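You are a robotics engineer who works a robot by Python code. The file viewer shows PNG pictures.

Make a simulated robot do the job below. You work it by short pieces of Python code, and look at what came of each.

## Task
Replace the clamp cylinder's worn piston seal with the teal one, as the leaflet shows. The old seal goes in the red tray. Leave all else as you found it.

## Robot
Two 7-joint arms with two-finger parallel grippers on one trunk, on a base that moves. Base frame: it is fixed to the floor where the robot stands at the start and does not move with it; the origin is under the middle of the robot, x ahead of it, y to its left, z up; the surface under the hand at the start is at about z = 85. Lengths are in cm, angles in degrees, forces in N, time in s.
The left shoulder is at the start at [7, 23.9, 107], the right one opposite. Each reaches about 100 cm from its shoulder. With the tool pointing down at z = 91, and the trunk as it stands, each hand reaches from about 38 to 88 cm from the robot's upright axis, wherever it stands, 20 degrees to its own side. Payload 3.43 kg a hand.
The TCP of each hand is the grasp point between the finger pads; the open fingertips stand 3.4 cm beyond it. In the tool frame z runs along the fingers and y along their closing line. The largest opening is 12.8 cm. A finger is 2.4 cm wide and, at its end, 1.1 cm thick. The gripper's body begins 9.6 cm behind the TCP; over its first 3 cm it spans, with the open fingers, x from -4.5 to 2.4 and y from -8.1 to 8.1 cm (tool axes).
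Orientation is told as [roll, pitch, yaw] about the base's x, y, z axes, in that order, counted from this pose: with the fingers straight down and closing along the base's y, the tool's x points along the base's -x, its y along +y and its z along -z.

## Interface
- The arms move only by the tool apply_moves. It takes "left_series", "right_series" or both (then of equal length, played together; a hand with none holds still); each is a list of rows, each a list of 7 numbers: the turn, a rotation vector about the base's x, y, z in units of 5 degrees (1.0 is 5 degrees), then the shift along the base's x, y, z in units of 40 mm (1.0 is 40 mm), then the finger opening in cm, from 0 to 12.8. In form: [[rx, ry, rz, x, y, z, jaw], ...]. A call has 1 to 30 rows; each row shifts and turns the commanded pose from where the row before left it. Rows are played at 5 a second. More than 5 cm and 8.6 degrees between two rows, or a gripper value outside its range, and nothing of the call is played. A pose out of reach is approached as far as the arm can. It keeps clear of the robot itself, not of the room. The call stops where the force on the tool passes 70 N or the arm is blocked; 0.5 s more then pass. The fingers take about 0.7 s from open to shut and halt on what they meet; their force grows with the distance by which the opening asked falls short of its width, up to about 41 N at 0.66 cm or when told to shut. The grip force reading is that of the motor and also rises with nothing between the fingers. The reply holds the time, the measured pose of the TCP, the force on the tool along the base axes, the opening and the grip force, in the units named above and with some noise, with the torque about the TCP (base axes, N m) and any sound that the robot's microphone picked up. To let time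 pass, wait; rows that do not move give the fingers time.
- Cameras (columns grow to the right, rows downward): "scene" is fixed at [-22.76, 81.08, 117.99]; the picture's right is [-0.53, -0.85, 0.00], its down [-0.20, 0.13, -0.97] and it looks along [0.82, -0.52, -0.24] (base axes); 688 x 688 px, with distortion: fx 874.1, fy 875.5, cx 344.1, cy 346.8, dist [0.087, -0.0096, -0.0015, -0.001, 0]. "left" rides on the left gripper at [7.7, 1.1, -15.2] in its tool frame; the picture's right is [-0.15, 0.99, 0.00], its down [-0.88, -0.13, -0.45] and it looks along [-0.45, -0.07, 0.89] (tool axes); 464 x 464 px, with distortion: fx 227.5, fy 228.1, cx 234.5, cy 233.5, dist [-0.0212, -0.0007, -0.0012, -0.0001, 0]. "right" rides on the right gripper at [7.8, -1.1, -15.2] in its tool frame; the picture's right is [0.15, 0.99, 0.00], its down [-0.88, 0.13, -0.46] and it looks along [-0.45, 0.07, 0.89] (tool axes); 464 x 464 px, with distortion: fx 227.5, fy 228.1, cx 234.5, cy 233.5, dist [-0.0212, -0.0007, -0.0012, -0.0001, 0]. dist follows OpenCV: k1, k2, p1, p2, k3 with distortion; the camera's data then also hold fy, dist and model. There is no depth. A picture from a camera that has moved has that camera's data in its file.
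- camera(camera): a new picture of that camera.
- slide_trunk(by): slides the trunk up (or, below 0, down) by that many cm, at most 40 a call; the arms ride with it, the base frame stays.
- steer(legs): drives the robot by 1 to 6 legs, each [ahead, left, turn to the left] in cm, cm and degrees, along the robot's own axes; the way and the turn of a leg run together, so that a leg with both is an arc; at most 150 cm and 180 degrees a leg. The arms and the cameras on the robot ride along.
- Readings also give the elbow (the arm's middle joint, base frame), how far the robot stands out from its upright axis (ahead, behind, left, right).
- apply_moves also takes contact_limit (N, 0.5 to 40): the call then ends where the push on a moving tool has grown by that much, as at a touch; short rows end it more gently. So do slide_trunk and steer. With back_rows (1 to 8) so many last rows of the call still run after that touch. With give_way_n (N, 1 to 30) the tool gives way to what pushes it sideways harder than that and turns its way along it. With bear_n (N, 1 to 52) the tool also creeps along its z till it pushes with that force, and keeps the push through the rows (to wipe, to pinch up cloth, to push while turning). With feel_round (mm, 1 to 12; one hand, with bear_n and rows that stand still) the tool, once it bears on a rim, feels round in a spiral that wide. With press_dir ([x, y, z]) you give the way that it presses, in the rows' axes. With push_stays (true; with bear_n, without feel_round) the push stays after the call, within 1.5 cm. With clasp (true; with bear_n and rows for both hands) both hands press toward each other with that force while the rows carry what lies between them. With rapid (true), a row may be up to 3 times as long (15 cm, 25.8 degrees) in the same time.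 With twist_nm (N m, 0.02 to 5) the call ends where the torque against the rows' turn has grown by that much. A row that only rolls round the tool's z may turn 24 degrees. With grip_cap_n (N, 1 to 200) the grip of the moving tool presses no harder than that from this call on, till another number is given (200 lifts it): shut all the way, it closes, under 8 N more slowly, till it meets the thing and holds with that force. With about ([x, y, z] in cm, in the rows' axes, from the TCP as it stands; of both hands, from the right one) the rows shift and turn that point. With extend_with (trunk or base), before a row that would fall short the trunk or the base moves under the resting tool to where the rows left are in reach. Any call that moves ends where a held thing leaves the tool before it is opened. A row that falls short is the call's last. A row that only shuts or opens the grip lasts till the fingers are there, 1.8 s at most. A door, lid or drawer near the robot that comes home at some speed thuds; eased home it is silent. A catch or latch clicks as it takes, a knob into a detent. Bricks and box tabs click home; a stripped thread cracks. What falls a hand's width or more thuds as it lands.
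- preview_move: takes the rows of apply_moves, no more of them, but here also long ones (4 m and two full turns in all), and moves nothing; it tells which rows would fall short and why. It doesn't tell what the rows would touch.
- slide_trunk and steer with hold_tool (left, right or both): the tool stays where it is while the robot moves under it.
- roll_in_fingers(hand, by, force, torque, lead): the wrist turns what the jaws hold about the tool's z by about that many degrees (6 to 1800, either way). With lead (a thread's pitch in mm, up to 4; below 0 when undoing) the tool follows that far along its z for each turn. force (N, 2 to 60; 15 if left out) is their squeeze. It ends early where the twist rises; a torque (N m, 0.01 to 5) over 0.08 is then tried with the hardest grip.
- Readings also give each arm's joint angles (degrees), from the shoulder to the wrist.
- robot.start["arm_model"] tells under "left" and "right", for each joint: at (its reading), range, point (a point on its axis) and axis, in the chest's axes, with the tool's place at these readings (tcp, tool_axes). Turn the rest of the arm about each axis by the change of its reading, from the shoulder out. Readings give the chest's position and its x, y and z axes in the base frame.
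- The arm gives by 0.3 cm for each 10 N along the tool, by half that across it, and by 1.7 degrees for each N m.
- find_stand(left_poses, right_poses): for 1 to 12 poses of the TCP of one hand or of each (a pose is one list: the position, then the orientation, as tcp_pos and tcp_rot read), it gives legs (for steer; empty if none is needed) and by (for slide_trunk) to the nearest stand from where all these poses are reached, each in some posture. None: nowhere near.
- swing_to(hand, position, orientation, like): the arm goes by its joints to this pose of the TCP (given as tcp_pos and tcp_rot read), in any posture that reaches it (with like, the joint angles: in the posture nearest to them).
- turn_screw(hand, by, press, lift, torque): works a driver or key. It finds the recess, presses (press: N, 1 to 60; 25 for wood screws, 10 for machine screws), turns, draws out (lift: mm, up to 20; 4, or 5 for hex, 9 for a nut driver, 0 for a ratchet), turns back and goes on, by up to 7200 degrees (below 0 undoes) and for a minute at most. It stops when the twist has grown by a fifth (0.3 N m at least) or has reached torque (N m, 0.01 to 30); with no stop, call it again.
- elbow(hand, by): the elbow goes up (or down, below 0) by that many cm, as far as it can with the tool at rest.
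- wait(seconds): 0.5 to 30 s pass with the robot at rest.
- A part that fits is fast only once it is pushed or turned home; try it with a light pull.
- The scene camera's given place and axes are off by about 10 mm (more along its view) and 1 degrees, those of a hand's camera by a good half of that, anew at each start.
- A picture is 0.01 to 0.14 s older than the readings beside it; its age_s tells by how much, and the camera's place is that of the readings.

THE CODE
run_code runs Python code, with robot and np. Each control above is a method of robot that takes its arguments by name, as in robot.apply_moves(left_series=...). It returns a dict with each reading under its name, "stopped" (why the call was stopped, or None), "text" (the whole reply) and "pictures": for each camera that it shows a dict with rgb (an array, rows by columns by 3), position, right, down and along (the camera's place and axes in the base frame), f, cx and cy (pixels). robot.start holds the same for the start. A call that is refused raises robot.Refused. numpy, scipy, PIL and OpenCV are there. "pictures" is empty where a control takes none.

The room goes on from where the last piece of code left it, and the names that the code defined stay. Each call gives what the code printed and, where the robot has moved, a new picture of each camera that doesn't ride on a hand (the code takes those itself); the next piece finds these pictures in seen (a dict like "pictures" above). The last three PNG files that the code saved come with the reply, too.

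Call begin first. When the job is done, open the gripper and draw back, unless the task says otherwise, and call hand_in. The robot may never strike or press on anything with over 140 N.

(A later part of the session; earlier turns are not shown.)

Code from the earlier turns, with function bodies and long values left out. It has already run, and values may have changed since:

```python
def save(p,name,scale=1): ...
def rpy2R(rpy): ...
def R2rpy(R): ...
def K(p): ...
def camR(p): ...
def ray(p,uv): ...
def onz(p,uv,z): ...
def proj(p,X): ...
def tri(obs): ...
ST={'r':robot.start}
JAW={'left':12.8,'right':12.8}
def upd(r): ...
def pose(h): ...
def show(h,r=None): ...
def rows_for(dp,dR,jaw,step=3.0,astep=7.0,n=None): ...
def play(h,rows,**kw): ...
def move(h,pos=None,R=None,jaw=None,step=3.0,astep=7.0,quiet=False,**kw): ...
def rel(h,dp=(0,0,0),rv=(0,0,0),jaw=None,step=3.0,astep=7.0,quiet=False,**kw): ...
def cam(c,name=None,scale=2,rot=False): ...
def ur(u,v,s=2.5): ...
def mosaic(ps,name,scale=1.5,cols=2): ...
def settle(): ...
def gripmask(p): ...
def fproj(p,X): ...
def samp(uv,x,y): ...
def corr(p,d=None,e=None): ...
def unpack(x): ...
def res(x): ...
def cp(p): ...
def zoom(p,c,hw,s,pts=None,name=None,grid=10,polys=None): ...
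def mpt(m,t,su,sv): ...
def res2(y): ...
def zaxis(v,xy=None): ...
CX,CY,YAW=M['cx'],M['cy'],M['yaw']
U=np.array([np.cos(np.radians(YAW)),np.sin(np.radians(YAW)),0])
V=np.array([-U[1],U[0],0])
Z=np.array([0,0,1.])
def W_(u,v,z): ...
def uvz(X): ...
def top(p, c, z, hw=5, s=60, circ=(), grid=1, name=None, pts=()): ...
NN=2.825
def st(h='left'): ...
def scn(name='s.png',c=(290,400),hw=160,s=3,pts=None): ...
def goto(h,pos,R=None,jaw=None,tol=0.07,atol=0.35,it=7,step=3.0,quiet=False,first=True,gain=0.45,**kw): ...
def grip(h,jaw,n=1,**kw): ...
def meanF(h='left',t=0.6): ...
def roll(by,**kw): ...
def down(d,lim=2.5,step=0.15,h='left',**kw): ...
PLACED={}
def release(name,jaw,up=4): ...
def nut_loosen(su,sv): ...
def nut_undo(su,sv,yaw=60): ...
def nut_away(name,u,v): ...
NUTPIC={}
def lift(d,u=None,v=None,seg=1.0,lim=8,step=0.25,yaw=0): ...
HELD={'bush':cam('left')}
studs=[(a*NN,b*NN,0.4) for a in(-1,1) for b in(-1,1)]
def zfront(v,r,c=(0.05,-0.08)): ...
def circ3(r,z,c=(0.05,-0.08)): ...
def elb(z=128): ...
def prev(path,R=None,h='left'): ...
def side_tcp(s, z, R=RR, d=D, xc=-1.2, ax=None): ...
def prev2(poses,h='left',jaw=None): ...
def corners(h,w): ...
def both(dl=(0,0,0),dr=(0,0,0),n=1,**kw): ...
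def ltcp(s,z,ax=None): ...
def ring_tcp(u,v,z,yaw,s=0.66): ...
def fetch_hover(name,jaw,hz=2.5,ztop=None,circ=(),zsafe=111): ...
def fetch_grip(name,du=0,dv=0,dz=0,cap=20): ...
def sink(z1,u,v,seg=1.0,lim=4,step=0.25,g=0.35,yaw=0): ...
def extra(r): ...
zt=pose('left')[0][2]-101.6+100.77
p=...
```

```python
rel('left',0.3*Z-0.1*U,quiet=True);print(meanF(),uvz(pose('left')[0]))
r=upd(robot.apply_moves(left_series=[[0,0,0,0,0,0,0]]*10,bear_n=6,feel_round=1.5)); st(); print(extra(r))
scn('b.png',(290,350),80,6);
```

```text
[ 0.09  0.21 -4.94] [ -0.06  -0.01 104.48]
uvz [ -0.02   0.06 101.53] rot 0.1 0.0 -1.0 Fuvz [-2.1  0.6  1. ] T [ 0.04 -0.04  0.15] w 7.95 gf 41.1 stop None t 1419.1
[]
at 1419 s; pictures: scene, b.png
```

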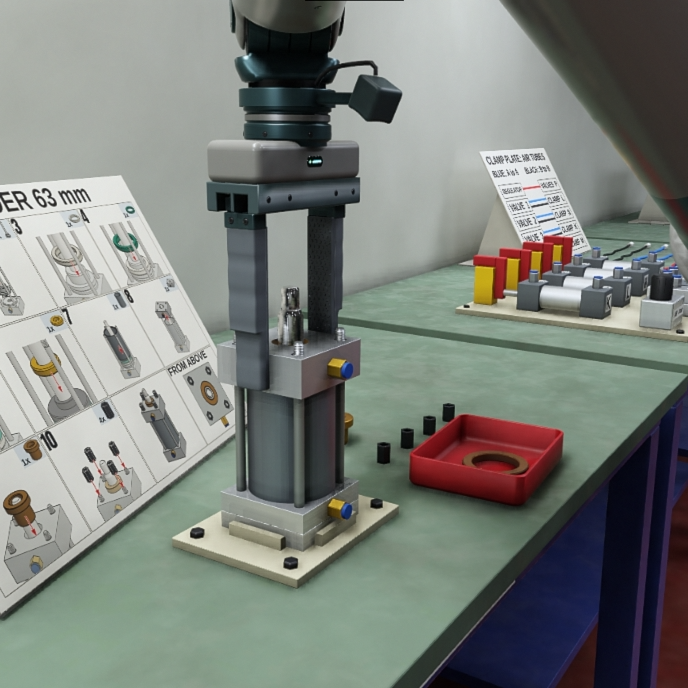

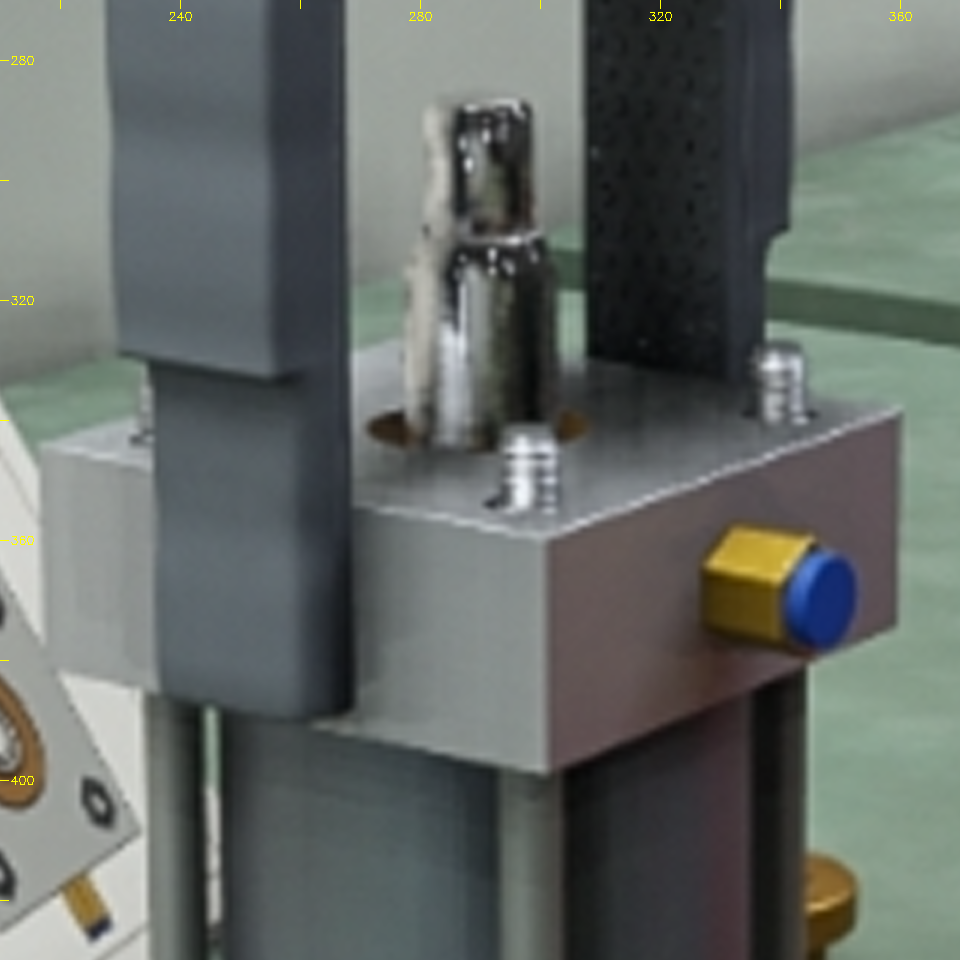

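```python
rel('left',-0.05*U,(0,0,1.0),quiet=True);st()
for i in range(5):
    r=rel('left',(0,0,-0.12),quiet=True); print(uvz(r['left_tcp_pos']),r['left_contact_force'],extra(r))
    if r['stopped'] or r['left_contact_force'][2]>9: break
rel('left',(0,0,0.12*(i+1)),quiet=True);st()
grip('left',9.8,2)
r=lift(9.5,0,-0.05,seg=3.2,lim=4,step=0.5)
def overhead(name='b.png'):
    goto('left',W_(7.7,-1.1,111),0,jaw=12.8,it=0,quiet=True); settle()
    P=cam('left')
    mosaic([top(P,(0,0),100.77,5,70,[(0,0,1.45)]),top(P,(0,0),101.8,5,70,studs),],name,1); return P
PT7=overhead()
fetch_hover('bush',5.2,2.0,87.8,(1.9,1.05));
```

```text
uvz [  0.02   0.03 101.53] rot 0.1 0.0 0.1 Fuvz [-1.7  0.2  1.5] T [-0.03  0.03 -0.17] w 7.95 gf 40.8 stop None t 1419.6
[  0.02   0.03 101.53] [-1.8, -0.5, 4.2] []
[  0.01   0.04 101.53] [-2.5, -1.0, 6.9] []
[  0.01   0.04 101.53] [-0.9, -1.8, 7.2] []
[  0.01   0.04 101.53] [-0.2, -0.6, 11.0] []
uvz [  0.01   0.04 101.53] rot 0.1 0.0 0.2 Fuvz [-1.3 -0.3  2.7] T [ 0.01 -0.04 -0.17] w 7.95 gf 41.7 stop None t 1421.8
uvz [ -0.01   0.08 101.55] rot 0.1 0.1 0.5 Fuvz [ 0.2 -0.2  1. ] T [0.04 0.01 0.02] w 9.76 gf 0.0 stop None t 1423.5
uvz [  0.14  -0.13 104.64] rot 0.1 0.1 0.9 Fuvz [ 0.8 -0.9  0. ] T [0.03 0.05 0.01] w 9.76 gf 0.1 stop None t 1425.3
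uvz [  0.04  -0.02 107.74] rot 0.1 0.1 0.9 Fuvz [-1.2 -0.1 -0.6] T [ 0.01  0.   -0.01] w 9.76 gf 0.0 stop None t 1427.2
uvz [  0.02  -0.04 111.01] rot 0.1 0.1 0.9 Fuvz [-0.6 -0.2  0.6] T [-0.03  0.03  0.  ] w 9.76 gf 0.1 stop None t 1429.2
it 3 uvz [  7.78 -18.82  92.59] rot 0.2 -0.1 0.4 Fuvz [-0.1 -0.5  0.1] T [0.   0.05 0.  ] w 5.14 gf 0.1 stop None t 1437.5
at 1438 s; pictures: scene, b.png, a.png
```

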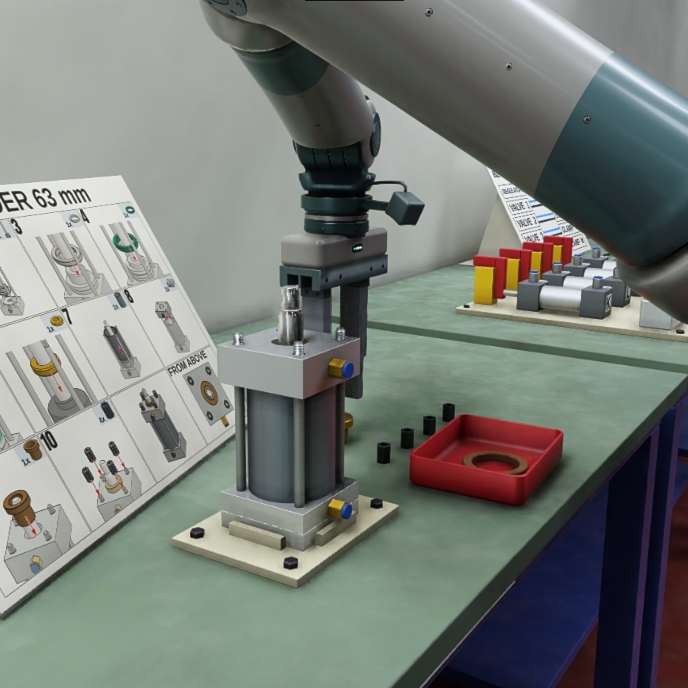

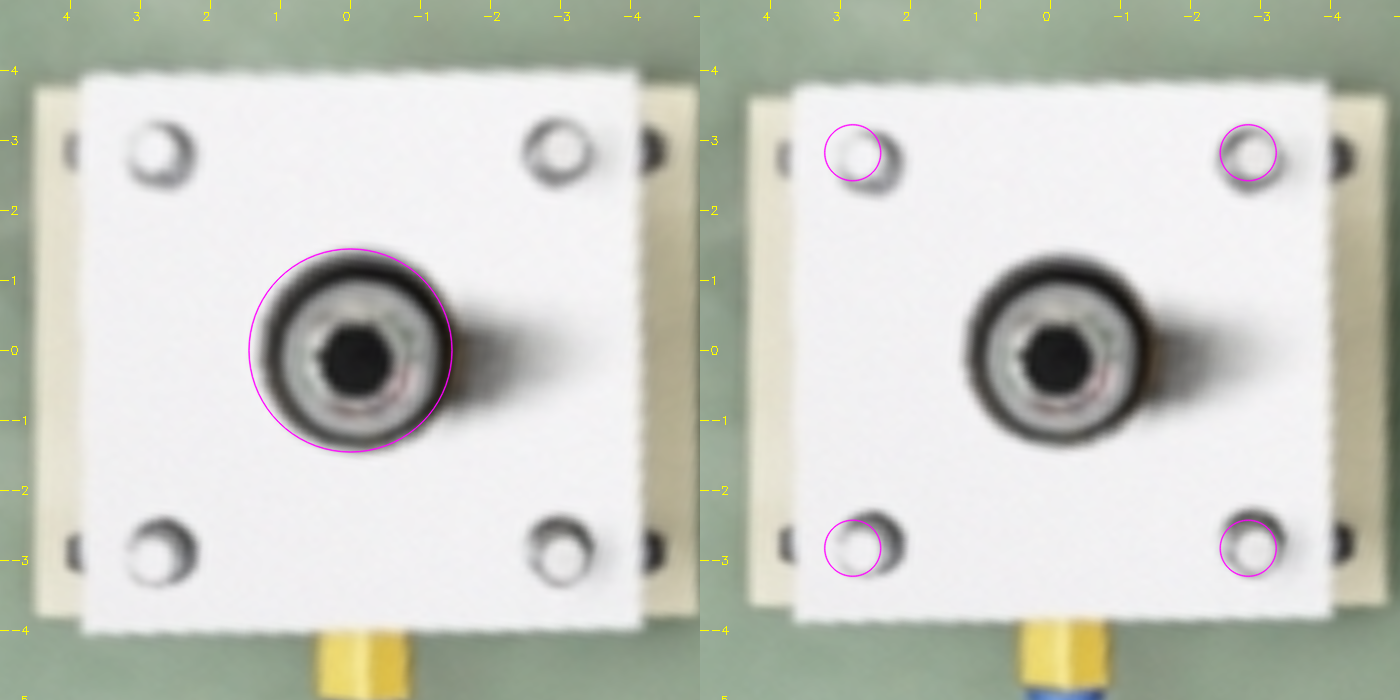

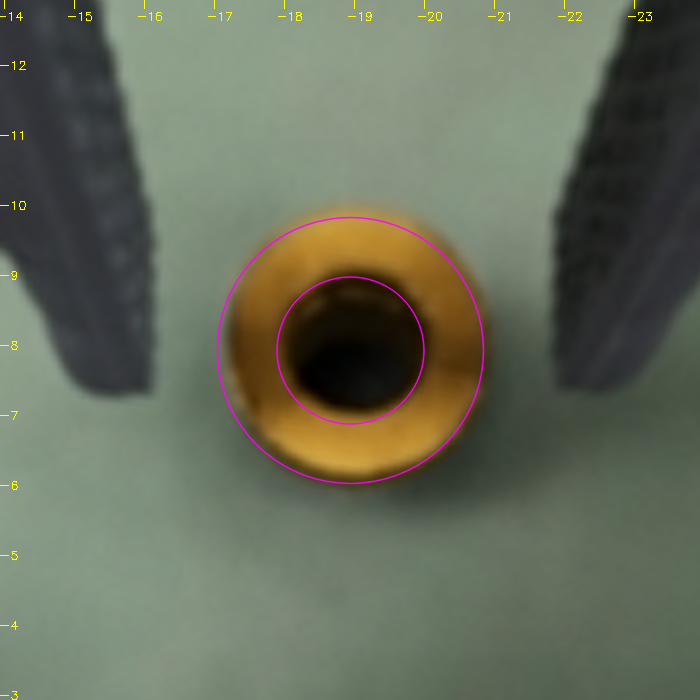

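```python
fetch_grip('bush',du=0.1,dv=-0.1,dz=0.03,cap=25)
X=pose('left')[0]
rel('left',(0,0,3),step=1,quiet=True)
goto('left',np.r_[X[:2],113],0,it=0,quiet=True)
goto('left',W_(-0.04,-0.11,113),0,it=1,quiet=True); elb(132)
goto('left',W_(-0.04,-0.11,111.3),0,tol=0.06); settle()
p=cam('left'); mosaic([zoom(p,(238,200),50,7),zoom(HELD['bush'],(238,200),50,7)],'a.png',1)
r=sink(104.0,-0.03,-0.11,seg=0.6,lim=4,step=0.2)
print(meanF()); st()
scn('b.png',(290,320),70,6);
```

```text
it 7 uvz [  8.01 -18.92  90.52] rot 0.3 0.0 0.3 Fuvz [-0.7 -0.2  0. ] T [-0.02 -0.   -0.02] w 5.14 gf 0.1 stop None t 1443.6
uvz [  8.06 -18.9   90.5 ] rot 0.4 0.1 0.3 Fuvz [-0.2 -0.8 -0.3] T [-0.01  0.02 -0.04] w 3.73 gf 24.3 stop None t 1444.7
[-0.32  0.11  0.07]
elbow [2.55, 58.07, 131.48] [17.1, 126.6, 4.7, 114.5, 132.1, -94.7, 47.0]
it 7 uvz [ -0.19  -0.35 111.38] rot 0.0 0.0 0.2 Fuvz [-1.3 -0.2 -0.6] T [-0.02 -0.   -0.01] w 3.74 gf 23.9 stop None t 1457.1
uvz [ -0.16  -0.19 110.82] rot -0.1 -0.1 0.3 Fuvz [ 0.4 -0.4 -1. ] T [ 0.01 -0.    0.  ] w 3.74 gf 23.1 stop None t 1458.8
uvz [ -0.1   -0.11 110.13] rot -0.1 0.0 -0.2 Fuvz [-0.4 -0.  -1.7] T [ 0.   -0.01  0.  ] w 3.74 gf 24.5 stop None t 1460.0
uvz [  0.03  -0.21 109.73] rot -0.1 0.0 -0.2 Fuvz [-0.3  0.5 -1.3] T [-0.   -0.01  0.03] w 3.74 gf 24.2 stop None t 1461.2
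uvz [  0.04   0.   109.06] rot -0.1 0.0 0.3 Fuvz [-0.6 -0.4 -0.5] T [0.01 0.   0.01] w 3.74 gf 23.7 stop None t 1462.4
uvz [ -0.03  -0.05 108.4 ] rot -0.1 0.0 0.3 Fuvz [-0.5 -0.1 -0.7] T [ 0.01 -0.   -0.03] w 3.74 gf 24.2 stop None t 1463.8
uvz [  0.12   0.   107.8 ] rot 0.0 0.2 -0.2 Fuvz [ 0.1 -0.2 -0.2] T [-0.04  0.02 -0.02] w 3.74 gf 23.7 stop None t 1465.0
uvz [  0.01  -0.11 107.2 ] rot 0.1 0.1 -0.2 Fuvz [ 0.3  0.3 -0.6] T [ 0.07 -0.03  0.03] w 3.74 gf 24.1 stop None t 1466.8
uvz [ -0.04  -0.2  106.62] rot 0.0 0.1 0.3 Fuvz [ 0.8  0.6 -0.8] T [ 0.02 -0.03 -0.01] w 3.74 gf 24.3 stop None t 1468.2
left pos [34.74, 47.85, 106.28] rot [0.0, 0.1, 24.9] F [0.4, 1.3, 0.6] T [0.04, -0.02, 0.01] w 3.74 gf 24.4 stop stopped in row 4 (left hand): the force on the tool changed by as much as was asked; the commanded pose now lies on the row's line, as far along as the tool got t 1469.7
STOP at [  0.02  -0.02 106.28]
[0.63 0.67 0.09]
uvz [ -0.12  -0.22 106.22] rot 0.1 0.0 0.3 Fuvz [1.5 1.7 0.6] T [ 0.07 -0.06  0.01] w 3.74 gf 23.8 stop None t 1470.3
at 1470 s; pictures: scene, a.png, b.png
```

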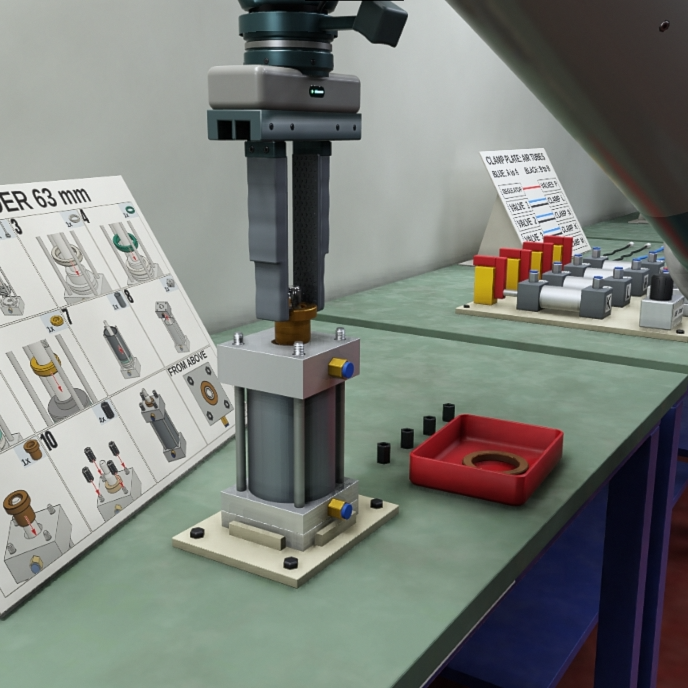

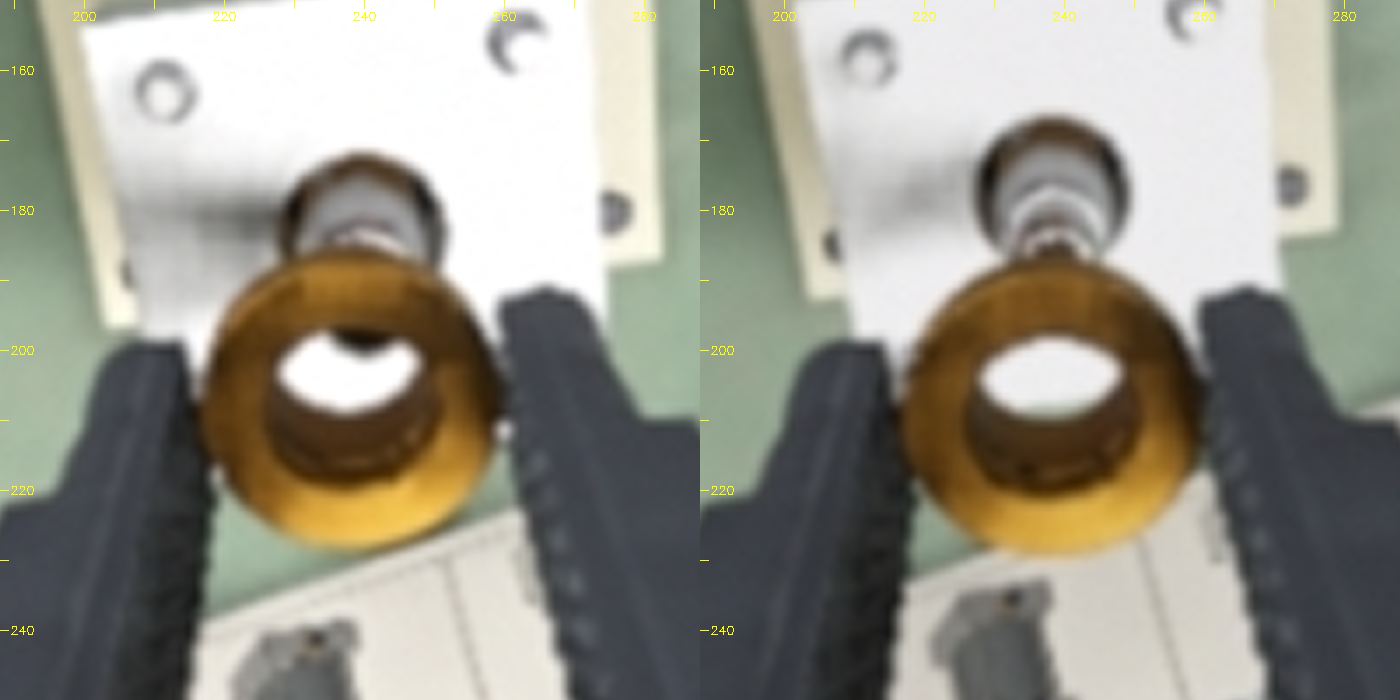

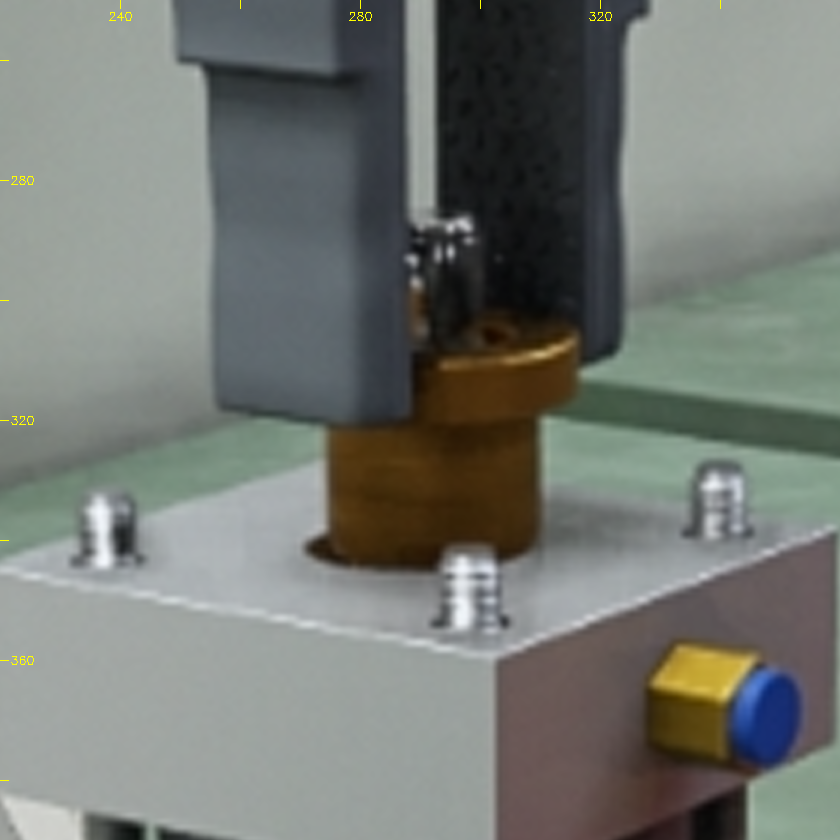

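```python
rel('left',0.25*Z+0.1*U+0.1*V,quiet=True);st()
goto('left',W_(0.06,-0.06,106.5),0,first=False,tol=0.04,it=4,gain=0.35)
r=sink(104.0,0.06,-0.06,seg=0.5,lim=4,step=0.17,g=0.25)
print(meanF()); st()
scn('b.png',(290,320),70,6);
```

```text
uvz [ -0.01  -0.07 106.56] rot 0.0 0.1 0.3 Fuvz [-0.2  0.7 -0.7] T [ 0.   -0.01  0.  ] w 3.74 gf 24.2 stop None t 1470.9
it 4 uvz [  0.06  -0.01 106.49] rot 0.2 -0.1 0.2 Fuvz [-1.1  0.9  0.1] T [0.05 0.09 0.02] w 3.74 gf 23.6 stop None t 1473.1
uvz [  0.07  -0.06 106.03] rot 0.2 -0.1 0.3 Fuvz [-1.2  1.9 -0.4] T [ 0.07  0.04 -0.01] w 3.74 gf 24.1 stop None t 1474.2
uvz [  0.05  -0.03 105.49] rot -0.1 -0.1 -0.1 Fuvz [-0.9 -1.  -1.3] T [-0.02 -0.01  0.  ] w 3.74 gf 24.1 stop None t 1475.5
uvz [  0.03  -0.09 104.96] rot 0.0 -0.2 -0.2 Fuvz [ 1.8  1.  -0.8] T [ 0.05 -0.11  0.02] w 3.74 gf 23.6 stop None t 1476.6
uvz [  0.09  -0.05 104.49] rot 0.2 -0.1 -0.2 Fuvz [-0.6  1.1 -0.5] T [0.1  0.03 0.01] w 3.74 gf 24.3 stop None t 1477.6
left pos [34.77, 47.75, 104.19] rot [0.3, 0.0, 24.4] F [-1.1, 1.4, -0.2] T [0.08, 0.06, -0.02] w 3.74 gf 23.7 stop stopped in row 3 (left hand): the force on the tool changed by as much as was asked; the commanded pose now lies on the row's line, as far along as the tool got t 1478.8
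STOP at [  0.01  -0.12 104.19]
[-0.82  2.17  0.25]
uvz [  0.04  -0.08 104.21] rot 0.0 0.2 0.4 Fuvz [-0.8  1.9  0.9] T [0.13 0.04 0.  ] w 3.74 gf 23.8 stop None t 1479.4
at 1479 s; pictures: scene, b.png
```

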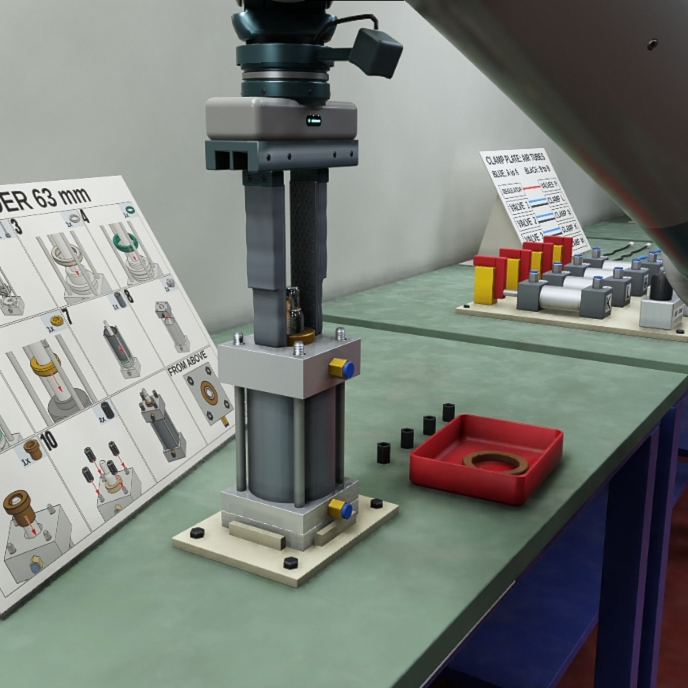

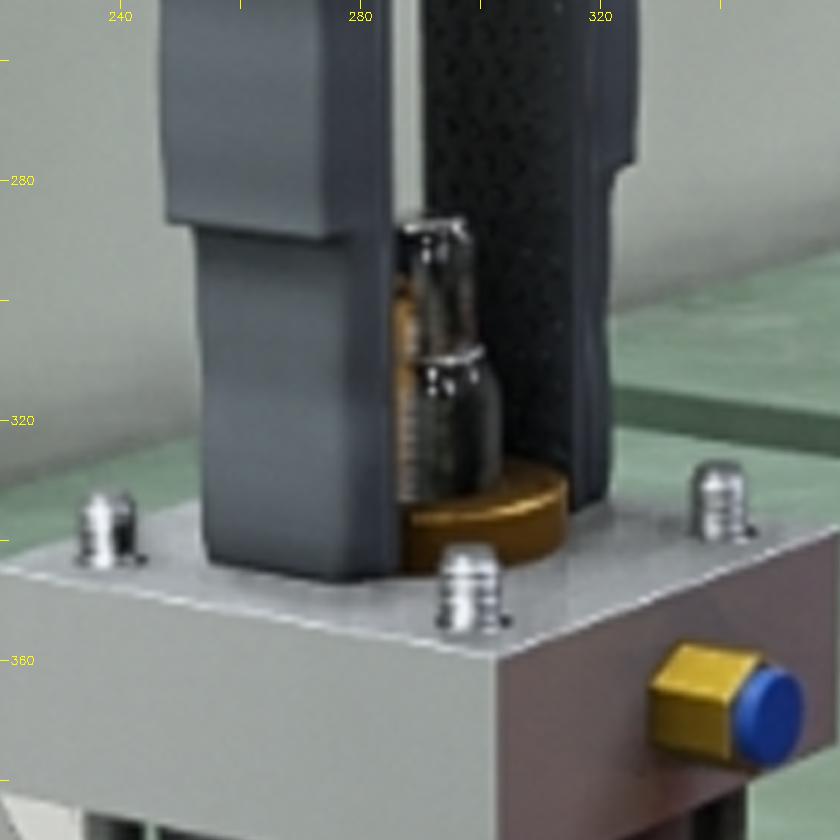

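```python
for i in range(5):
    r=rel('left',(0,0,-0.12),quiet=True); print(uvz(r['left_tcp_pos']),r['left_contact_force'],extra(r))
    if r['stopped'] or r['left_contact_force'][2]>9: break
rel('left',(0,0,0.12*(i+1)),quiet=True);st()
grip('left',5.0,2)
r=lift(6.8,0,-0.05,seg=3.4,lim=4,step=0.5)
PT8=overhead()
fetch_hover('nut-+',2.6,2.0,86.9,(0.75,0.4));
```

```text
[  0.04  -0.08 104.21] [-1.0, 1.4, -0.2] []
[  0.1   -0.14 104.27] [-0.1, 0.6, 4.7] []
[  0.09  -0.15 104.26] [0.5, 0.4, 5.7] []
[  0.09  -0.16 104.23] [-1.1, 2.1, 10.2] []
uvz [  0.11  -0.14 104.27] rot -0.4 0.2 0.3 Fuvz [ 0.1  0.3 -0.4] T [ 0.02 -0.04  0.  ] w 3.74 gf 23.9 stop None t 1481.5
uvz [  0.05  -0.13 104.32] rot -0.2 -0.2 0.3 Fuvz [ 0.8 -0.6 -0.7] T [-0.   -0.01  0.  ] w 5.01 gf 0.0 stop None t 1482.3
uvz [ -0.01  -0.01 107.91] rot -0.2 -0.2 0.3 Fuvz [ 1.1 -0.5 -0.1] T [ 0.03  0.05 -0.01] w 5.01 gf 0.1 stop None t 1484.4
uvz [  0.09  -0.19 111.08] rot -0.2 -0.2 0.3 Fuvz [ 0.2 -0.7  1. ] T [ 0.03  0.04 -0.01] w 5.01 gf 0.0 stop None t 1486.7
it 3 uvz [  0.8  -17.11  91.43] rot 0.0 -0.2 0.1 Fuvz [-0.3 -0.3  0.6] T [-0.04 -0.01  0.01] w 2.62 gf 0.1 stop None t 1493.8
at 1494 s; pictures: scene, b.png, a.png
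```

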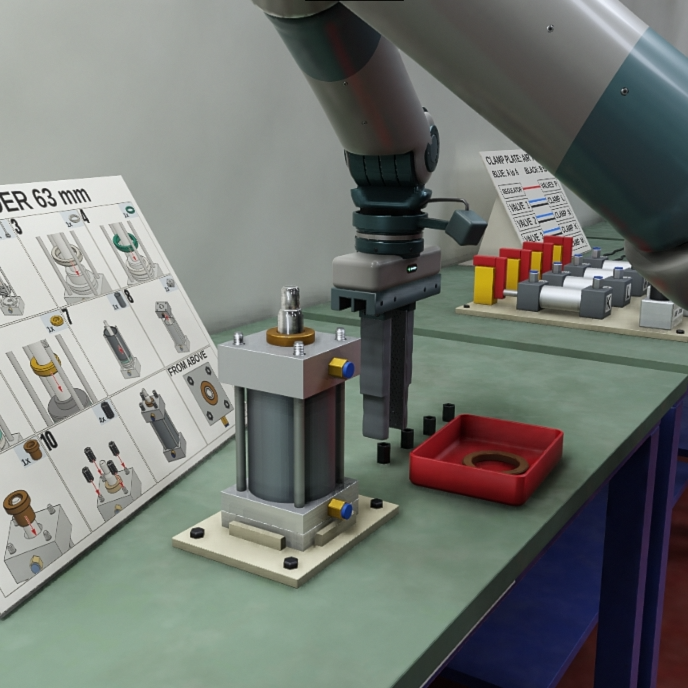

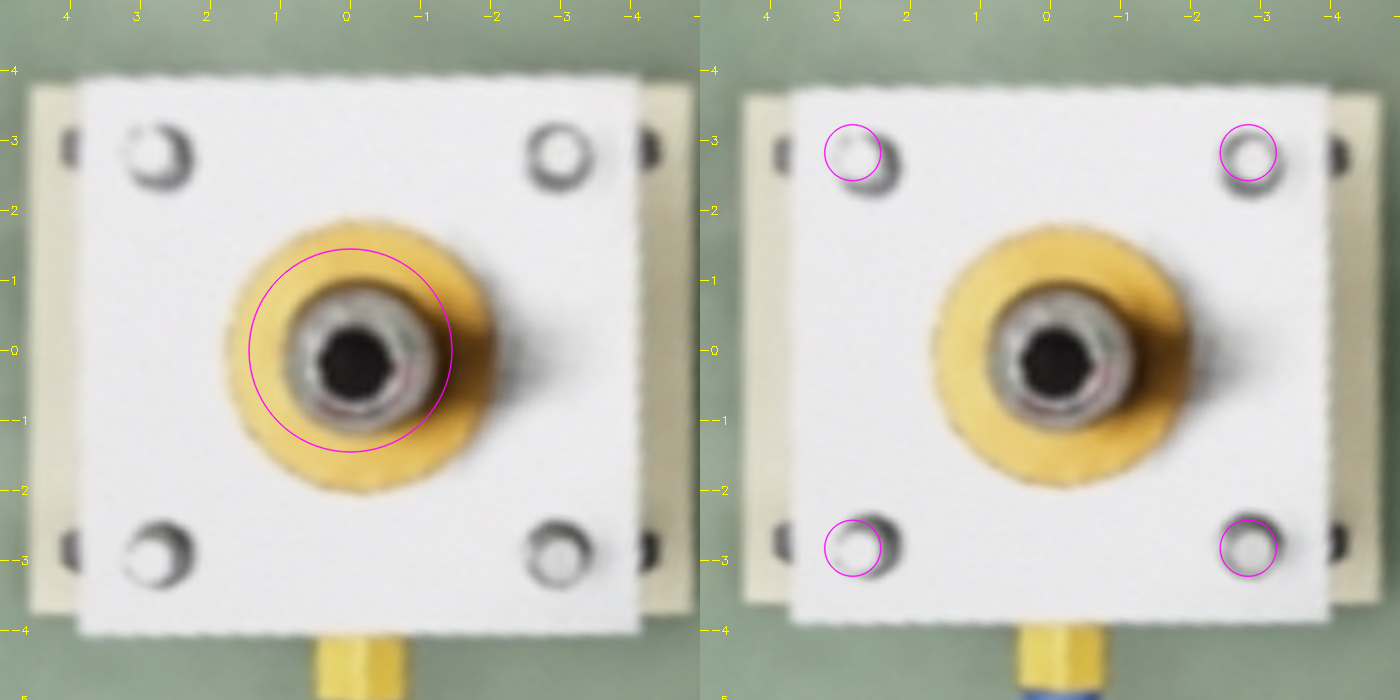

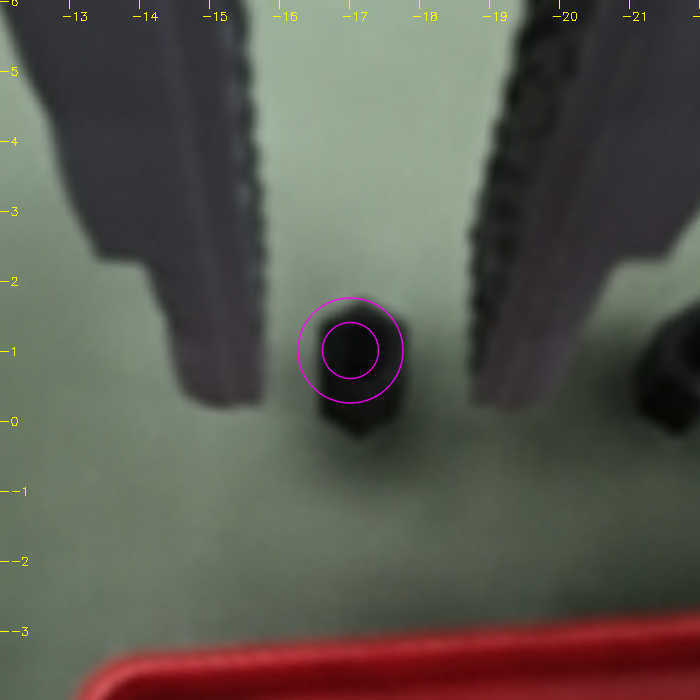

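```python
C0=np.array([-0.03,-0.02])
def nut_bring(name,su,sv,du=0,dv=0):
    X,R=PLACED[name]
    goto('left',W_(uvz(X)[0]+du,uvz(X)[1]+dv,89.36),0,step=0.5,contact_limit=4,tol=0.05,atol=0.25)
    grip('left',0,3,grip_cap_n=20); X=pose('left')[0]
    rel('left',(0,0,3),step=1,quiet=True)
    pin=cam('left')
    u,v=C0[0]+su*NN,C0[1]+sv*NN
    goto('left',np.r_[X[:2],111.5],0,it=0,quiet=True)
    goto('left',W_(u,v,111.5),60,it=0,quiet=True); elb(131)
    goto('left',W_(u,v,108),60,it=2,quiet=True)
    goto('left',W_(u,v,106.6),60,tol=0.05,atol=0.3,it=9,gain=0.35); settle()
    p=cam('left')
    mosaic([zoom(pin,(238,205),30,9),zoom(NUTPIC['nut+-'],(238,205),30,9),zoom(p,(238,205),30,9)],'a.png',1,3)
    return u,v
u,v=nut_bring('nut-+',-1,1,0,-0.12)
scn('b.png',(298,335),35,12)
r=down(1.3,lim=2.5,step=0.1); print(meanF()); st()
scn('c.png',(298,335),35,12);
```

```text
it 7 uvz [  0.97 -17.12  89.46] rot 0.1 0.0 0.1 Fuvz [-0.8 -0.2 -0.4] T [-0.04  0.01  0.01] w 2.62 gf 0.0 stop None t 1499.0
uvz [  1.02 -17.13  89.49] rot -0.1 0.0 -0.0 Fuvz [ 1.  -0.7  0.5] T [0.03 0.03 0.  ] w 1.24 gf 14.6 stop None t 1500.8
elbow [-1.41, 58.49, 130.2] [26.2, 126.5, -4.1, 118.5, 131.0, -95.4, 104.7]
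it 5 uvz [ -2.87   2.82 106.64] rot -0.1 0.1 60.1 Fuvz [-0.5 -0.4  0. ] T [ 0.   -0.01  0.03] w 1.23 gf 19.7 stop None t 1512.3
left pos [30.87, 49.19, 106.01] rot [-0.2, 0.1, 84.7] F [-0.1, 1.3, -0.3] T [0.01, -0.01, -0.02] w 1.23 gf 19.7 stop stopped in row 8 (left hand): the force on the tool changed by as much as was asked; the commanded pose now lies on the row's line, as far along as the tool got t 1514.9
[ 0.07  0.37 -0.45]
uvz [ -2.92   2.77 106.04] rot -0.1 0.1 60.2 Fuvz [-0.4  0.4  1.1] T [ 0.02  0.02 -0.01] w 1.23 gf 19.7 stop None t 1515.5
at 1516 s; pictures: scene, a.png, b.png, c.png
```

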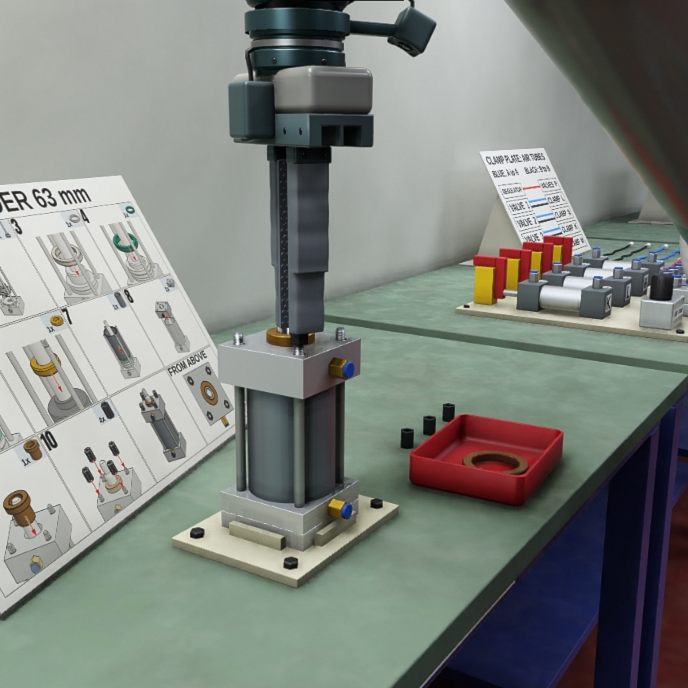

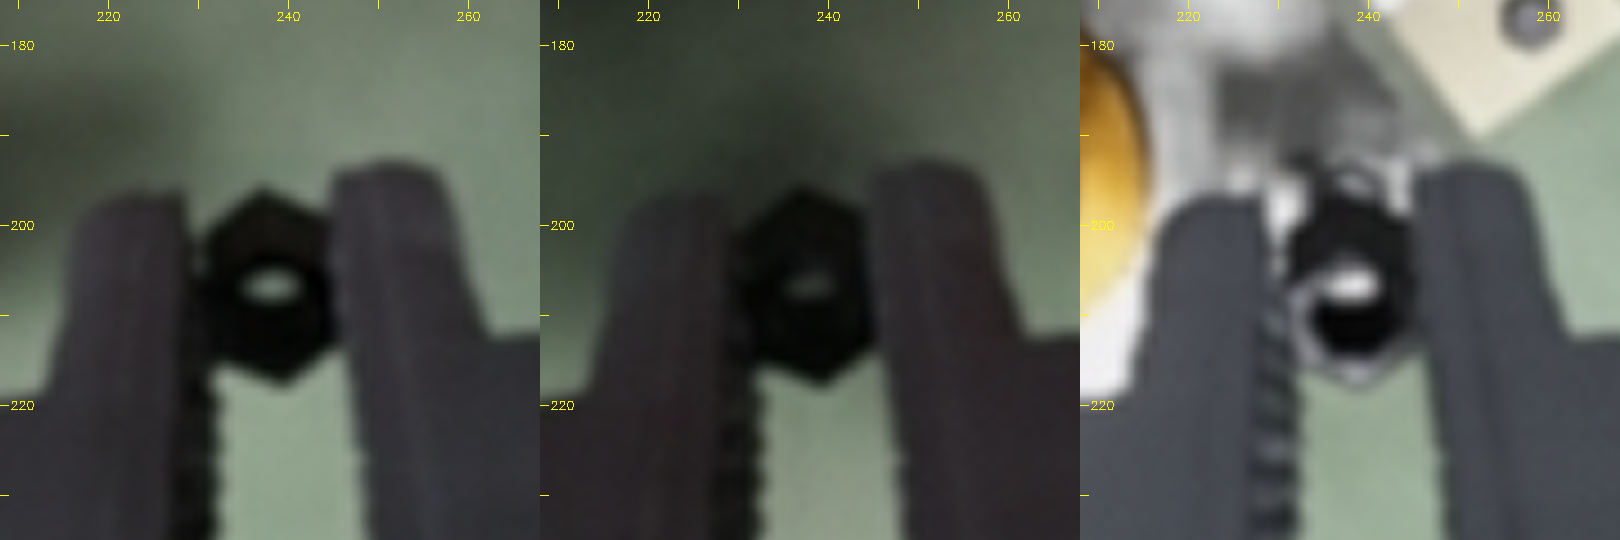

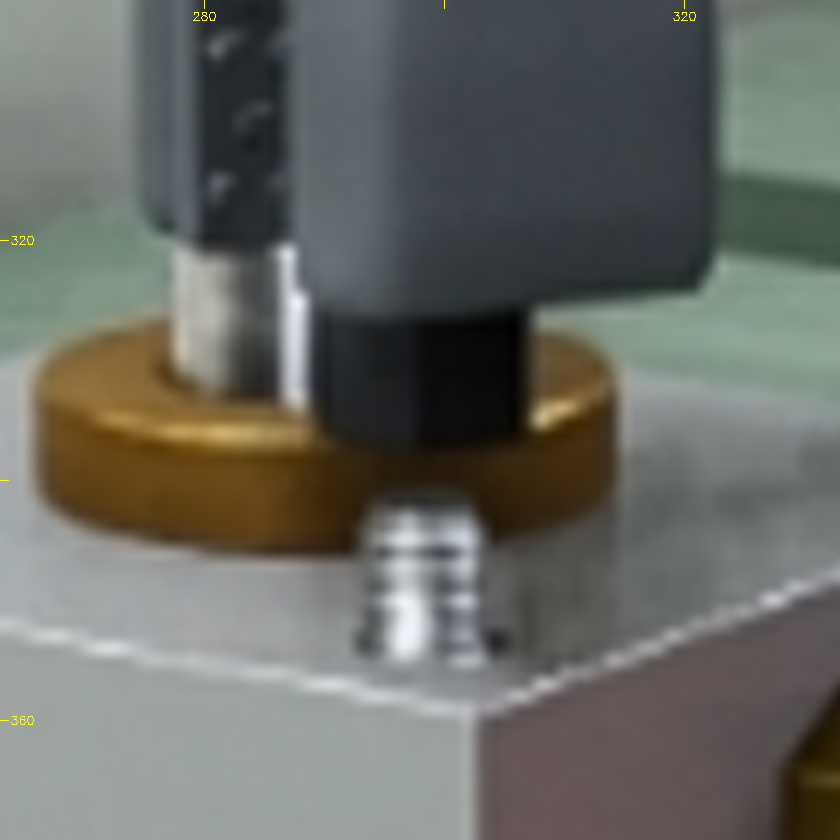

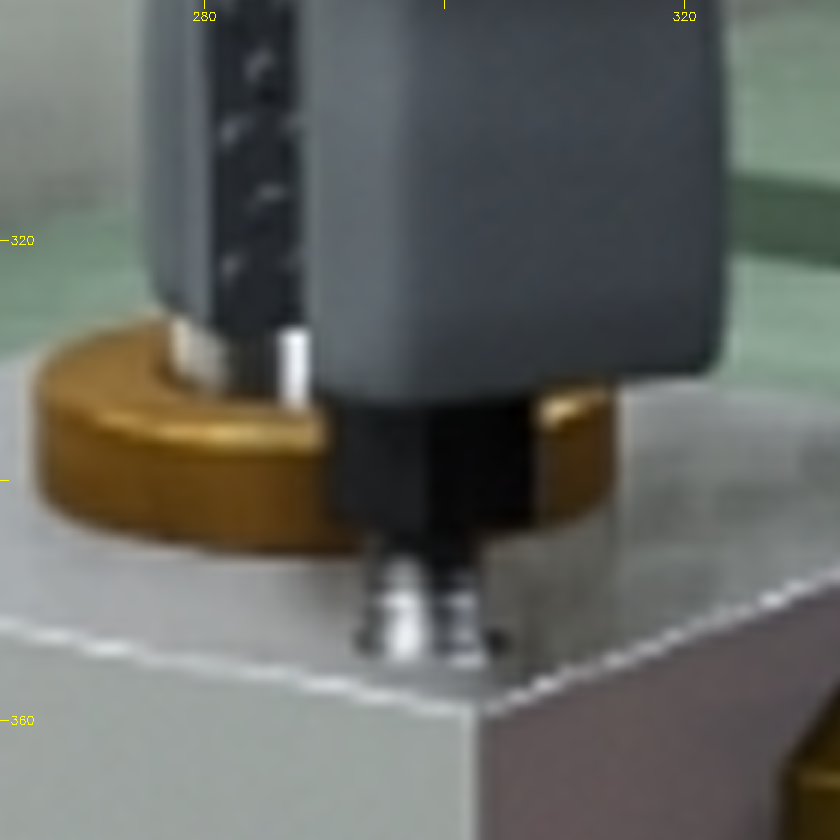

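```python
for i in range(6):
    p=uvz(pose('left')[0]); e=np.array([u+0.01-p[0],v+0.02-p[1]])
    F=meanF()
    if F[2]>4: break
    r=rel('left',0.4*(e[0]*U+e[1]*V)-0.1*Z,quiet=True); print(uvz(r['left_tcp_pos']),meanF(),extra(r))
scn('c.png',(298,335),35,12);
```

```text
[ -2.91   2.79 106.02] [0.08 0.83 0.  ] []
[ -2.87   2.75 105.86] [0.44 0.07 0.01] []
[ -2.9    2.89 105.77] [-2.33  1.03 -1.02] []
[ -2.9    2.89 105.77] [-1.47  2.12  1.72] []
[ -2.9    2.89 105.77] [-3.17  1.21  3.85] []
at 1524 s; pictures: scene, c.png
```

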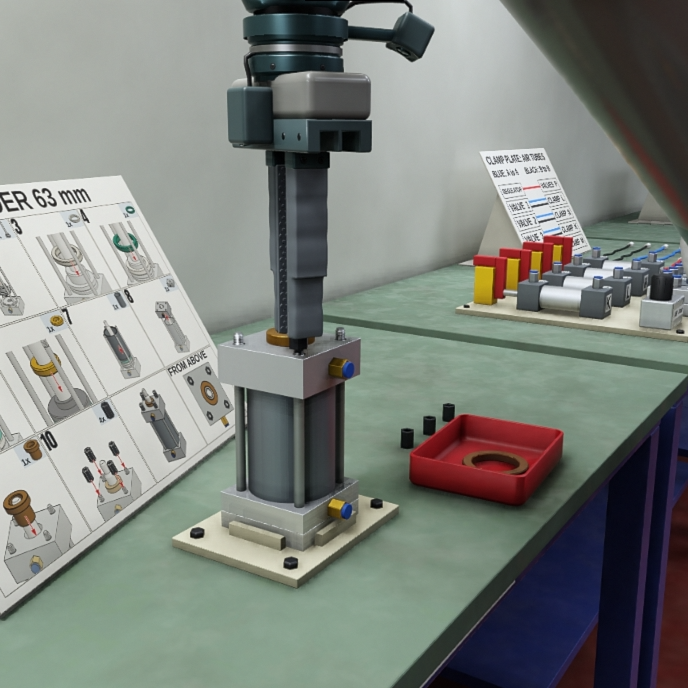

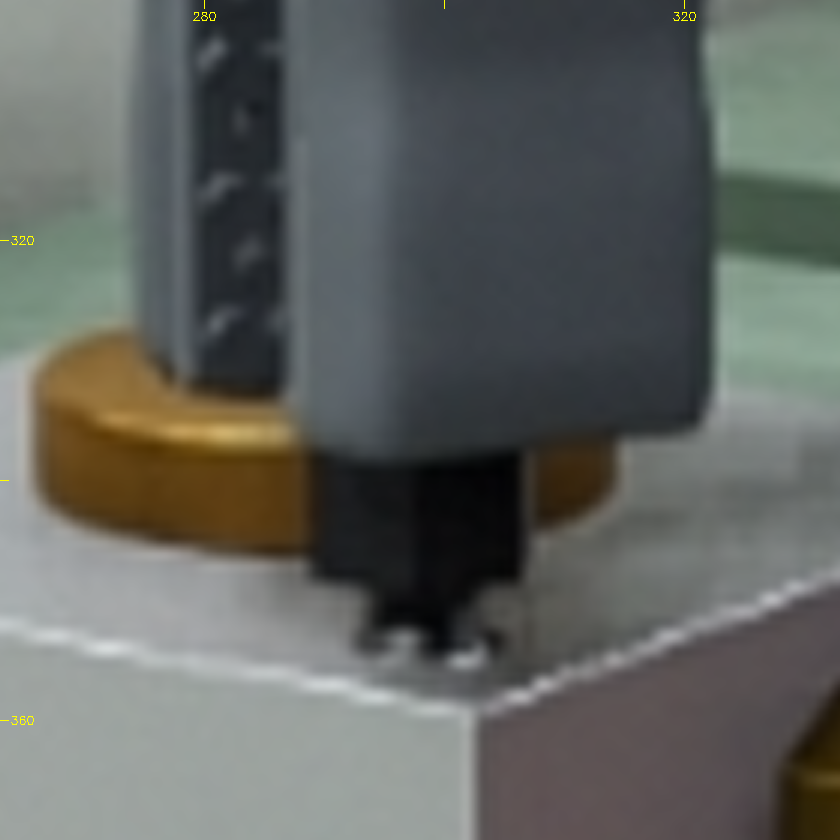

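```python
def turn(deg,seg=30,tw=0.15,g=0.012,fz=2.0,log=True):
    # clockwise (deg>0) seen from above, following the pitch, easing side force
    done=0
    while done<deg-0.5:
        a=min(seg,deg-done); F=np.array(ST['r']['left_contact_force'])
        dp=g*np.array([F[0],F[1],0])*0.6; dp[2]=-0.125*a/360+np.clip(0.012*(F[2]-fz),-0.05,0.05)
        r=rel('left',dp,(0,0,-a),astep=7.6,quiet=True,twist_nm=tw); done+=a
        if log and not r['stopped']: st()
        if extra(r): print(extra(r))
        if r['stopped']: return r
    return r
r=turn(180)
z0=pose('left')[0][2]
for i in range(4):
    r=rel('left',(0,0,0.1),quiet=True); F=meanF(); print(uvz(r['left_tcp_pos']),F)
    if F[2]<-3 or pose('left')[0][2]>z0+0.2: break
rel('left',(0,0,-0.1),quiet=True);st()
scn('c.png',(298,335),35,12);
```

```text
uvz [ -2.9    2.89 105.76] rot 0.0 0.0 30.2 Fuvz [-0.4  2.6  4.6] T [0.09 0.06 0.04] w 1.23 gf 20.5 stop None t 1525.5
uvz [ -2.9    2.88 105.74] rot 0.3 0.1 0.1 Fuvz [-2.4  1.5  1.8] T [0.04 0.01 0.01] w 1.23 gf 20.2 stop None t 1526.8
uvz [ -2.89   2.88 105.73] rot 0.1 0.3 -29.9 Fuvz [-1.8  2.6  2.3] T [0.03 0.05 0.02] w 1.23 gf 20.4 stop None t 1528.1
uvz [ -2.89   2.88 105.72] rot -0.1 0.2 -60.2 Fuvz [-1.1  2.2  2.3] T [ 0.07 -0.01  0.04] w 1.23 gf 19.2 stop None t 1529.4
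uvz [ -2.88   2.83 105.71] rot -0.2 0.2 -90.1 Fuvz [-2.2  3.  -0.1] T [0.07 0.01 0.04] w 1.23 gf 19.8 stop None t 1530.7
uvz [ -2.88   2.83 105.69] rot -0.3 0.0 -120.0 Fuvz [-0.8  2.   3.2] T [ 0.04 -0.01  0.02] w 1.23 gf 20.2 stop None t 1532.0
[ -2.87   2.84 105.69] [-0.3  -0.07 -0.35]
[ -2.88   2.84 105.69] [-0.24 -1.27 -3.21]
uvz [ -2.88   2.84 105.69] rot -0.2 -0.1 -120.0 Fuvz [ 0.  -1.9 -2. ] T [-0.04  0.01  0.01] w 1.23 gf 19.7 stop None t 1534.3
at 1534 s; pictures: scene, c.png
```

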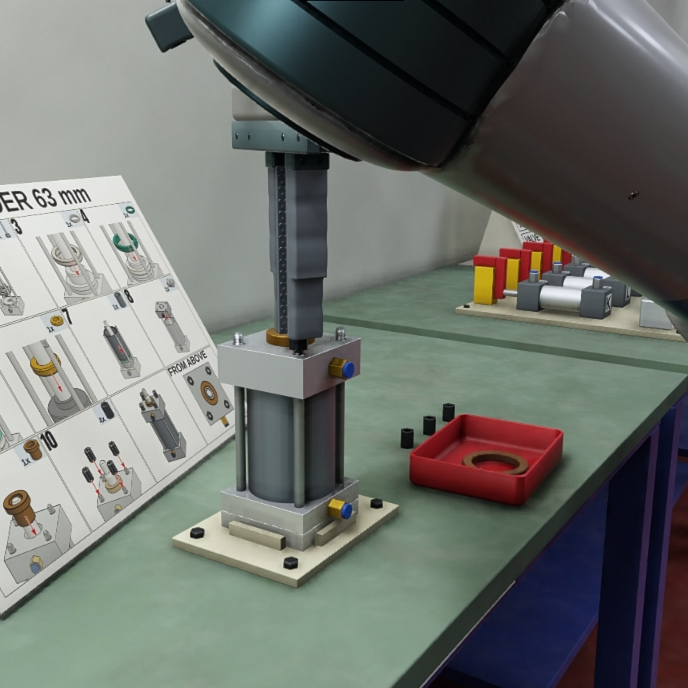

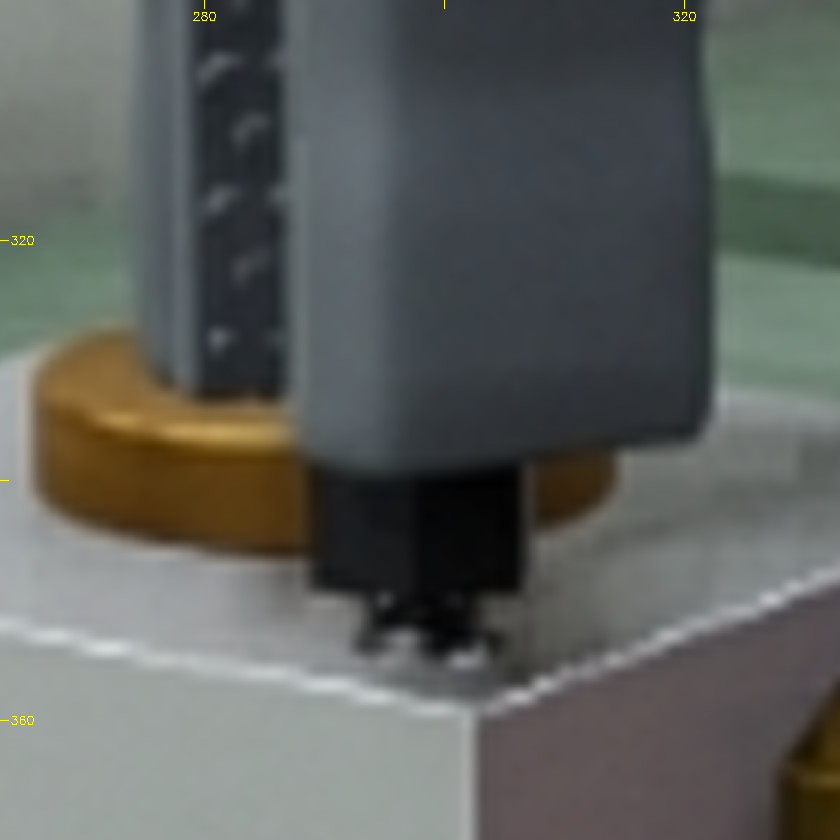

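```python
def regrip(u,v,done,yaw=60,cap=20):
    grip_quiet(2.4,2)
    z=105.2+max(0,1470-done)/360*0.125
    goto('left',W_(u,v,z),yaw,tol=0.07,atol=0.4,it=5,gain=0.35,quiet=True)
    grip_quiet(0,3,grip_cap_n=cap)
def grip_quiet(jaw,n,**kw):
    JAW['left']=jaw; return play('left',[[0,0,0,0,0,0,jaw]]*n,**kw)
def yawrel(): return (ST['r']['left_tcp_rot'][2]-YAW+180)%360-180
def stroke(seg=30,tstop=0.09,log=False):
    y0=yawrel(); T=[]
    while y0-yawrel()<180-seg/2:
        r=turn(seg,seg,tw=0.25,fz=0.5,log=False); T.append(r['left_torque'][2])
        if r['stopped'] or (len(T)>1 and T[-1]>tstop and T[-2]>tstop*0.6): break
    a=y0-yawrel(); print('turned',round(a),'T',T,end=' '); st(); return a
DONE={'-+':180}
for k in range(6):
    regrip(-2.88,2.84,DONE['-+']); a=stroke(45); DONE['-+']+=a
    if a<170: break
print(DONE)
scn('c.png',(298,335),35,12);
```

```text
turned 14 T [-0.03, 0.0, -0.01, 0.0, -0.05, -0.07, -0.02, -0.02, -0.01, -0.01, -0.03, -0.04, -0.02, -0.03, -0.04, -0.06, -0.07, -0.06, -0.03, -0.05, -0.1, -0.07, -0.12, -0.11, -0.03, -0.07, -0.02, 0.0, -0.07, 0.02, 0.02, 0.01, 0.02, 0.04, 0.04, 0.08, 0.07, 0.03, 0.01, 0.04, 0.09, 0.07, 0.06, 0.06, 0.07, 0.09, 0.04, 0.0, 0.02, 0.07, 0.13] uvz [ -5.69  -2.52 105.76] rot -3.9 -0.6 107.2 Fuvz [ 4.6  7.6 28. ] T [ 0.6  -0.73  0.13] w 1.48 gf 20.7 stop None t 1573.3
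   >> left hand out of reach, approached as far as the arm can: row 1 (row 1: joint 6, 7 at its end (1 is at the shoulder); short by 0.1 cm and 7.0 degrees)
{'-+': np.float64(194.19999999999993)}
at 1573 s; pictures: scene, c.png
```

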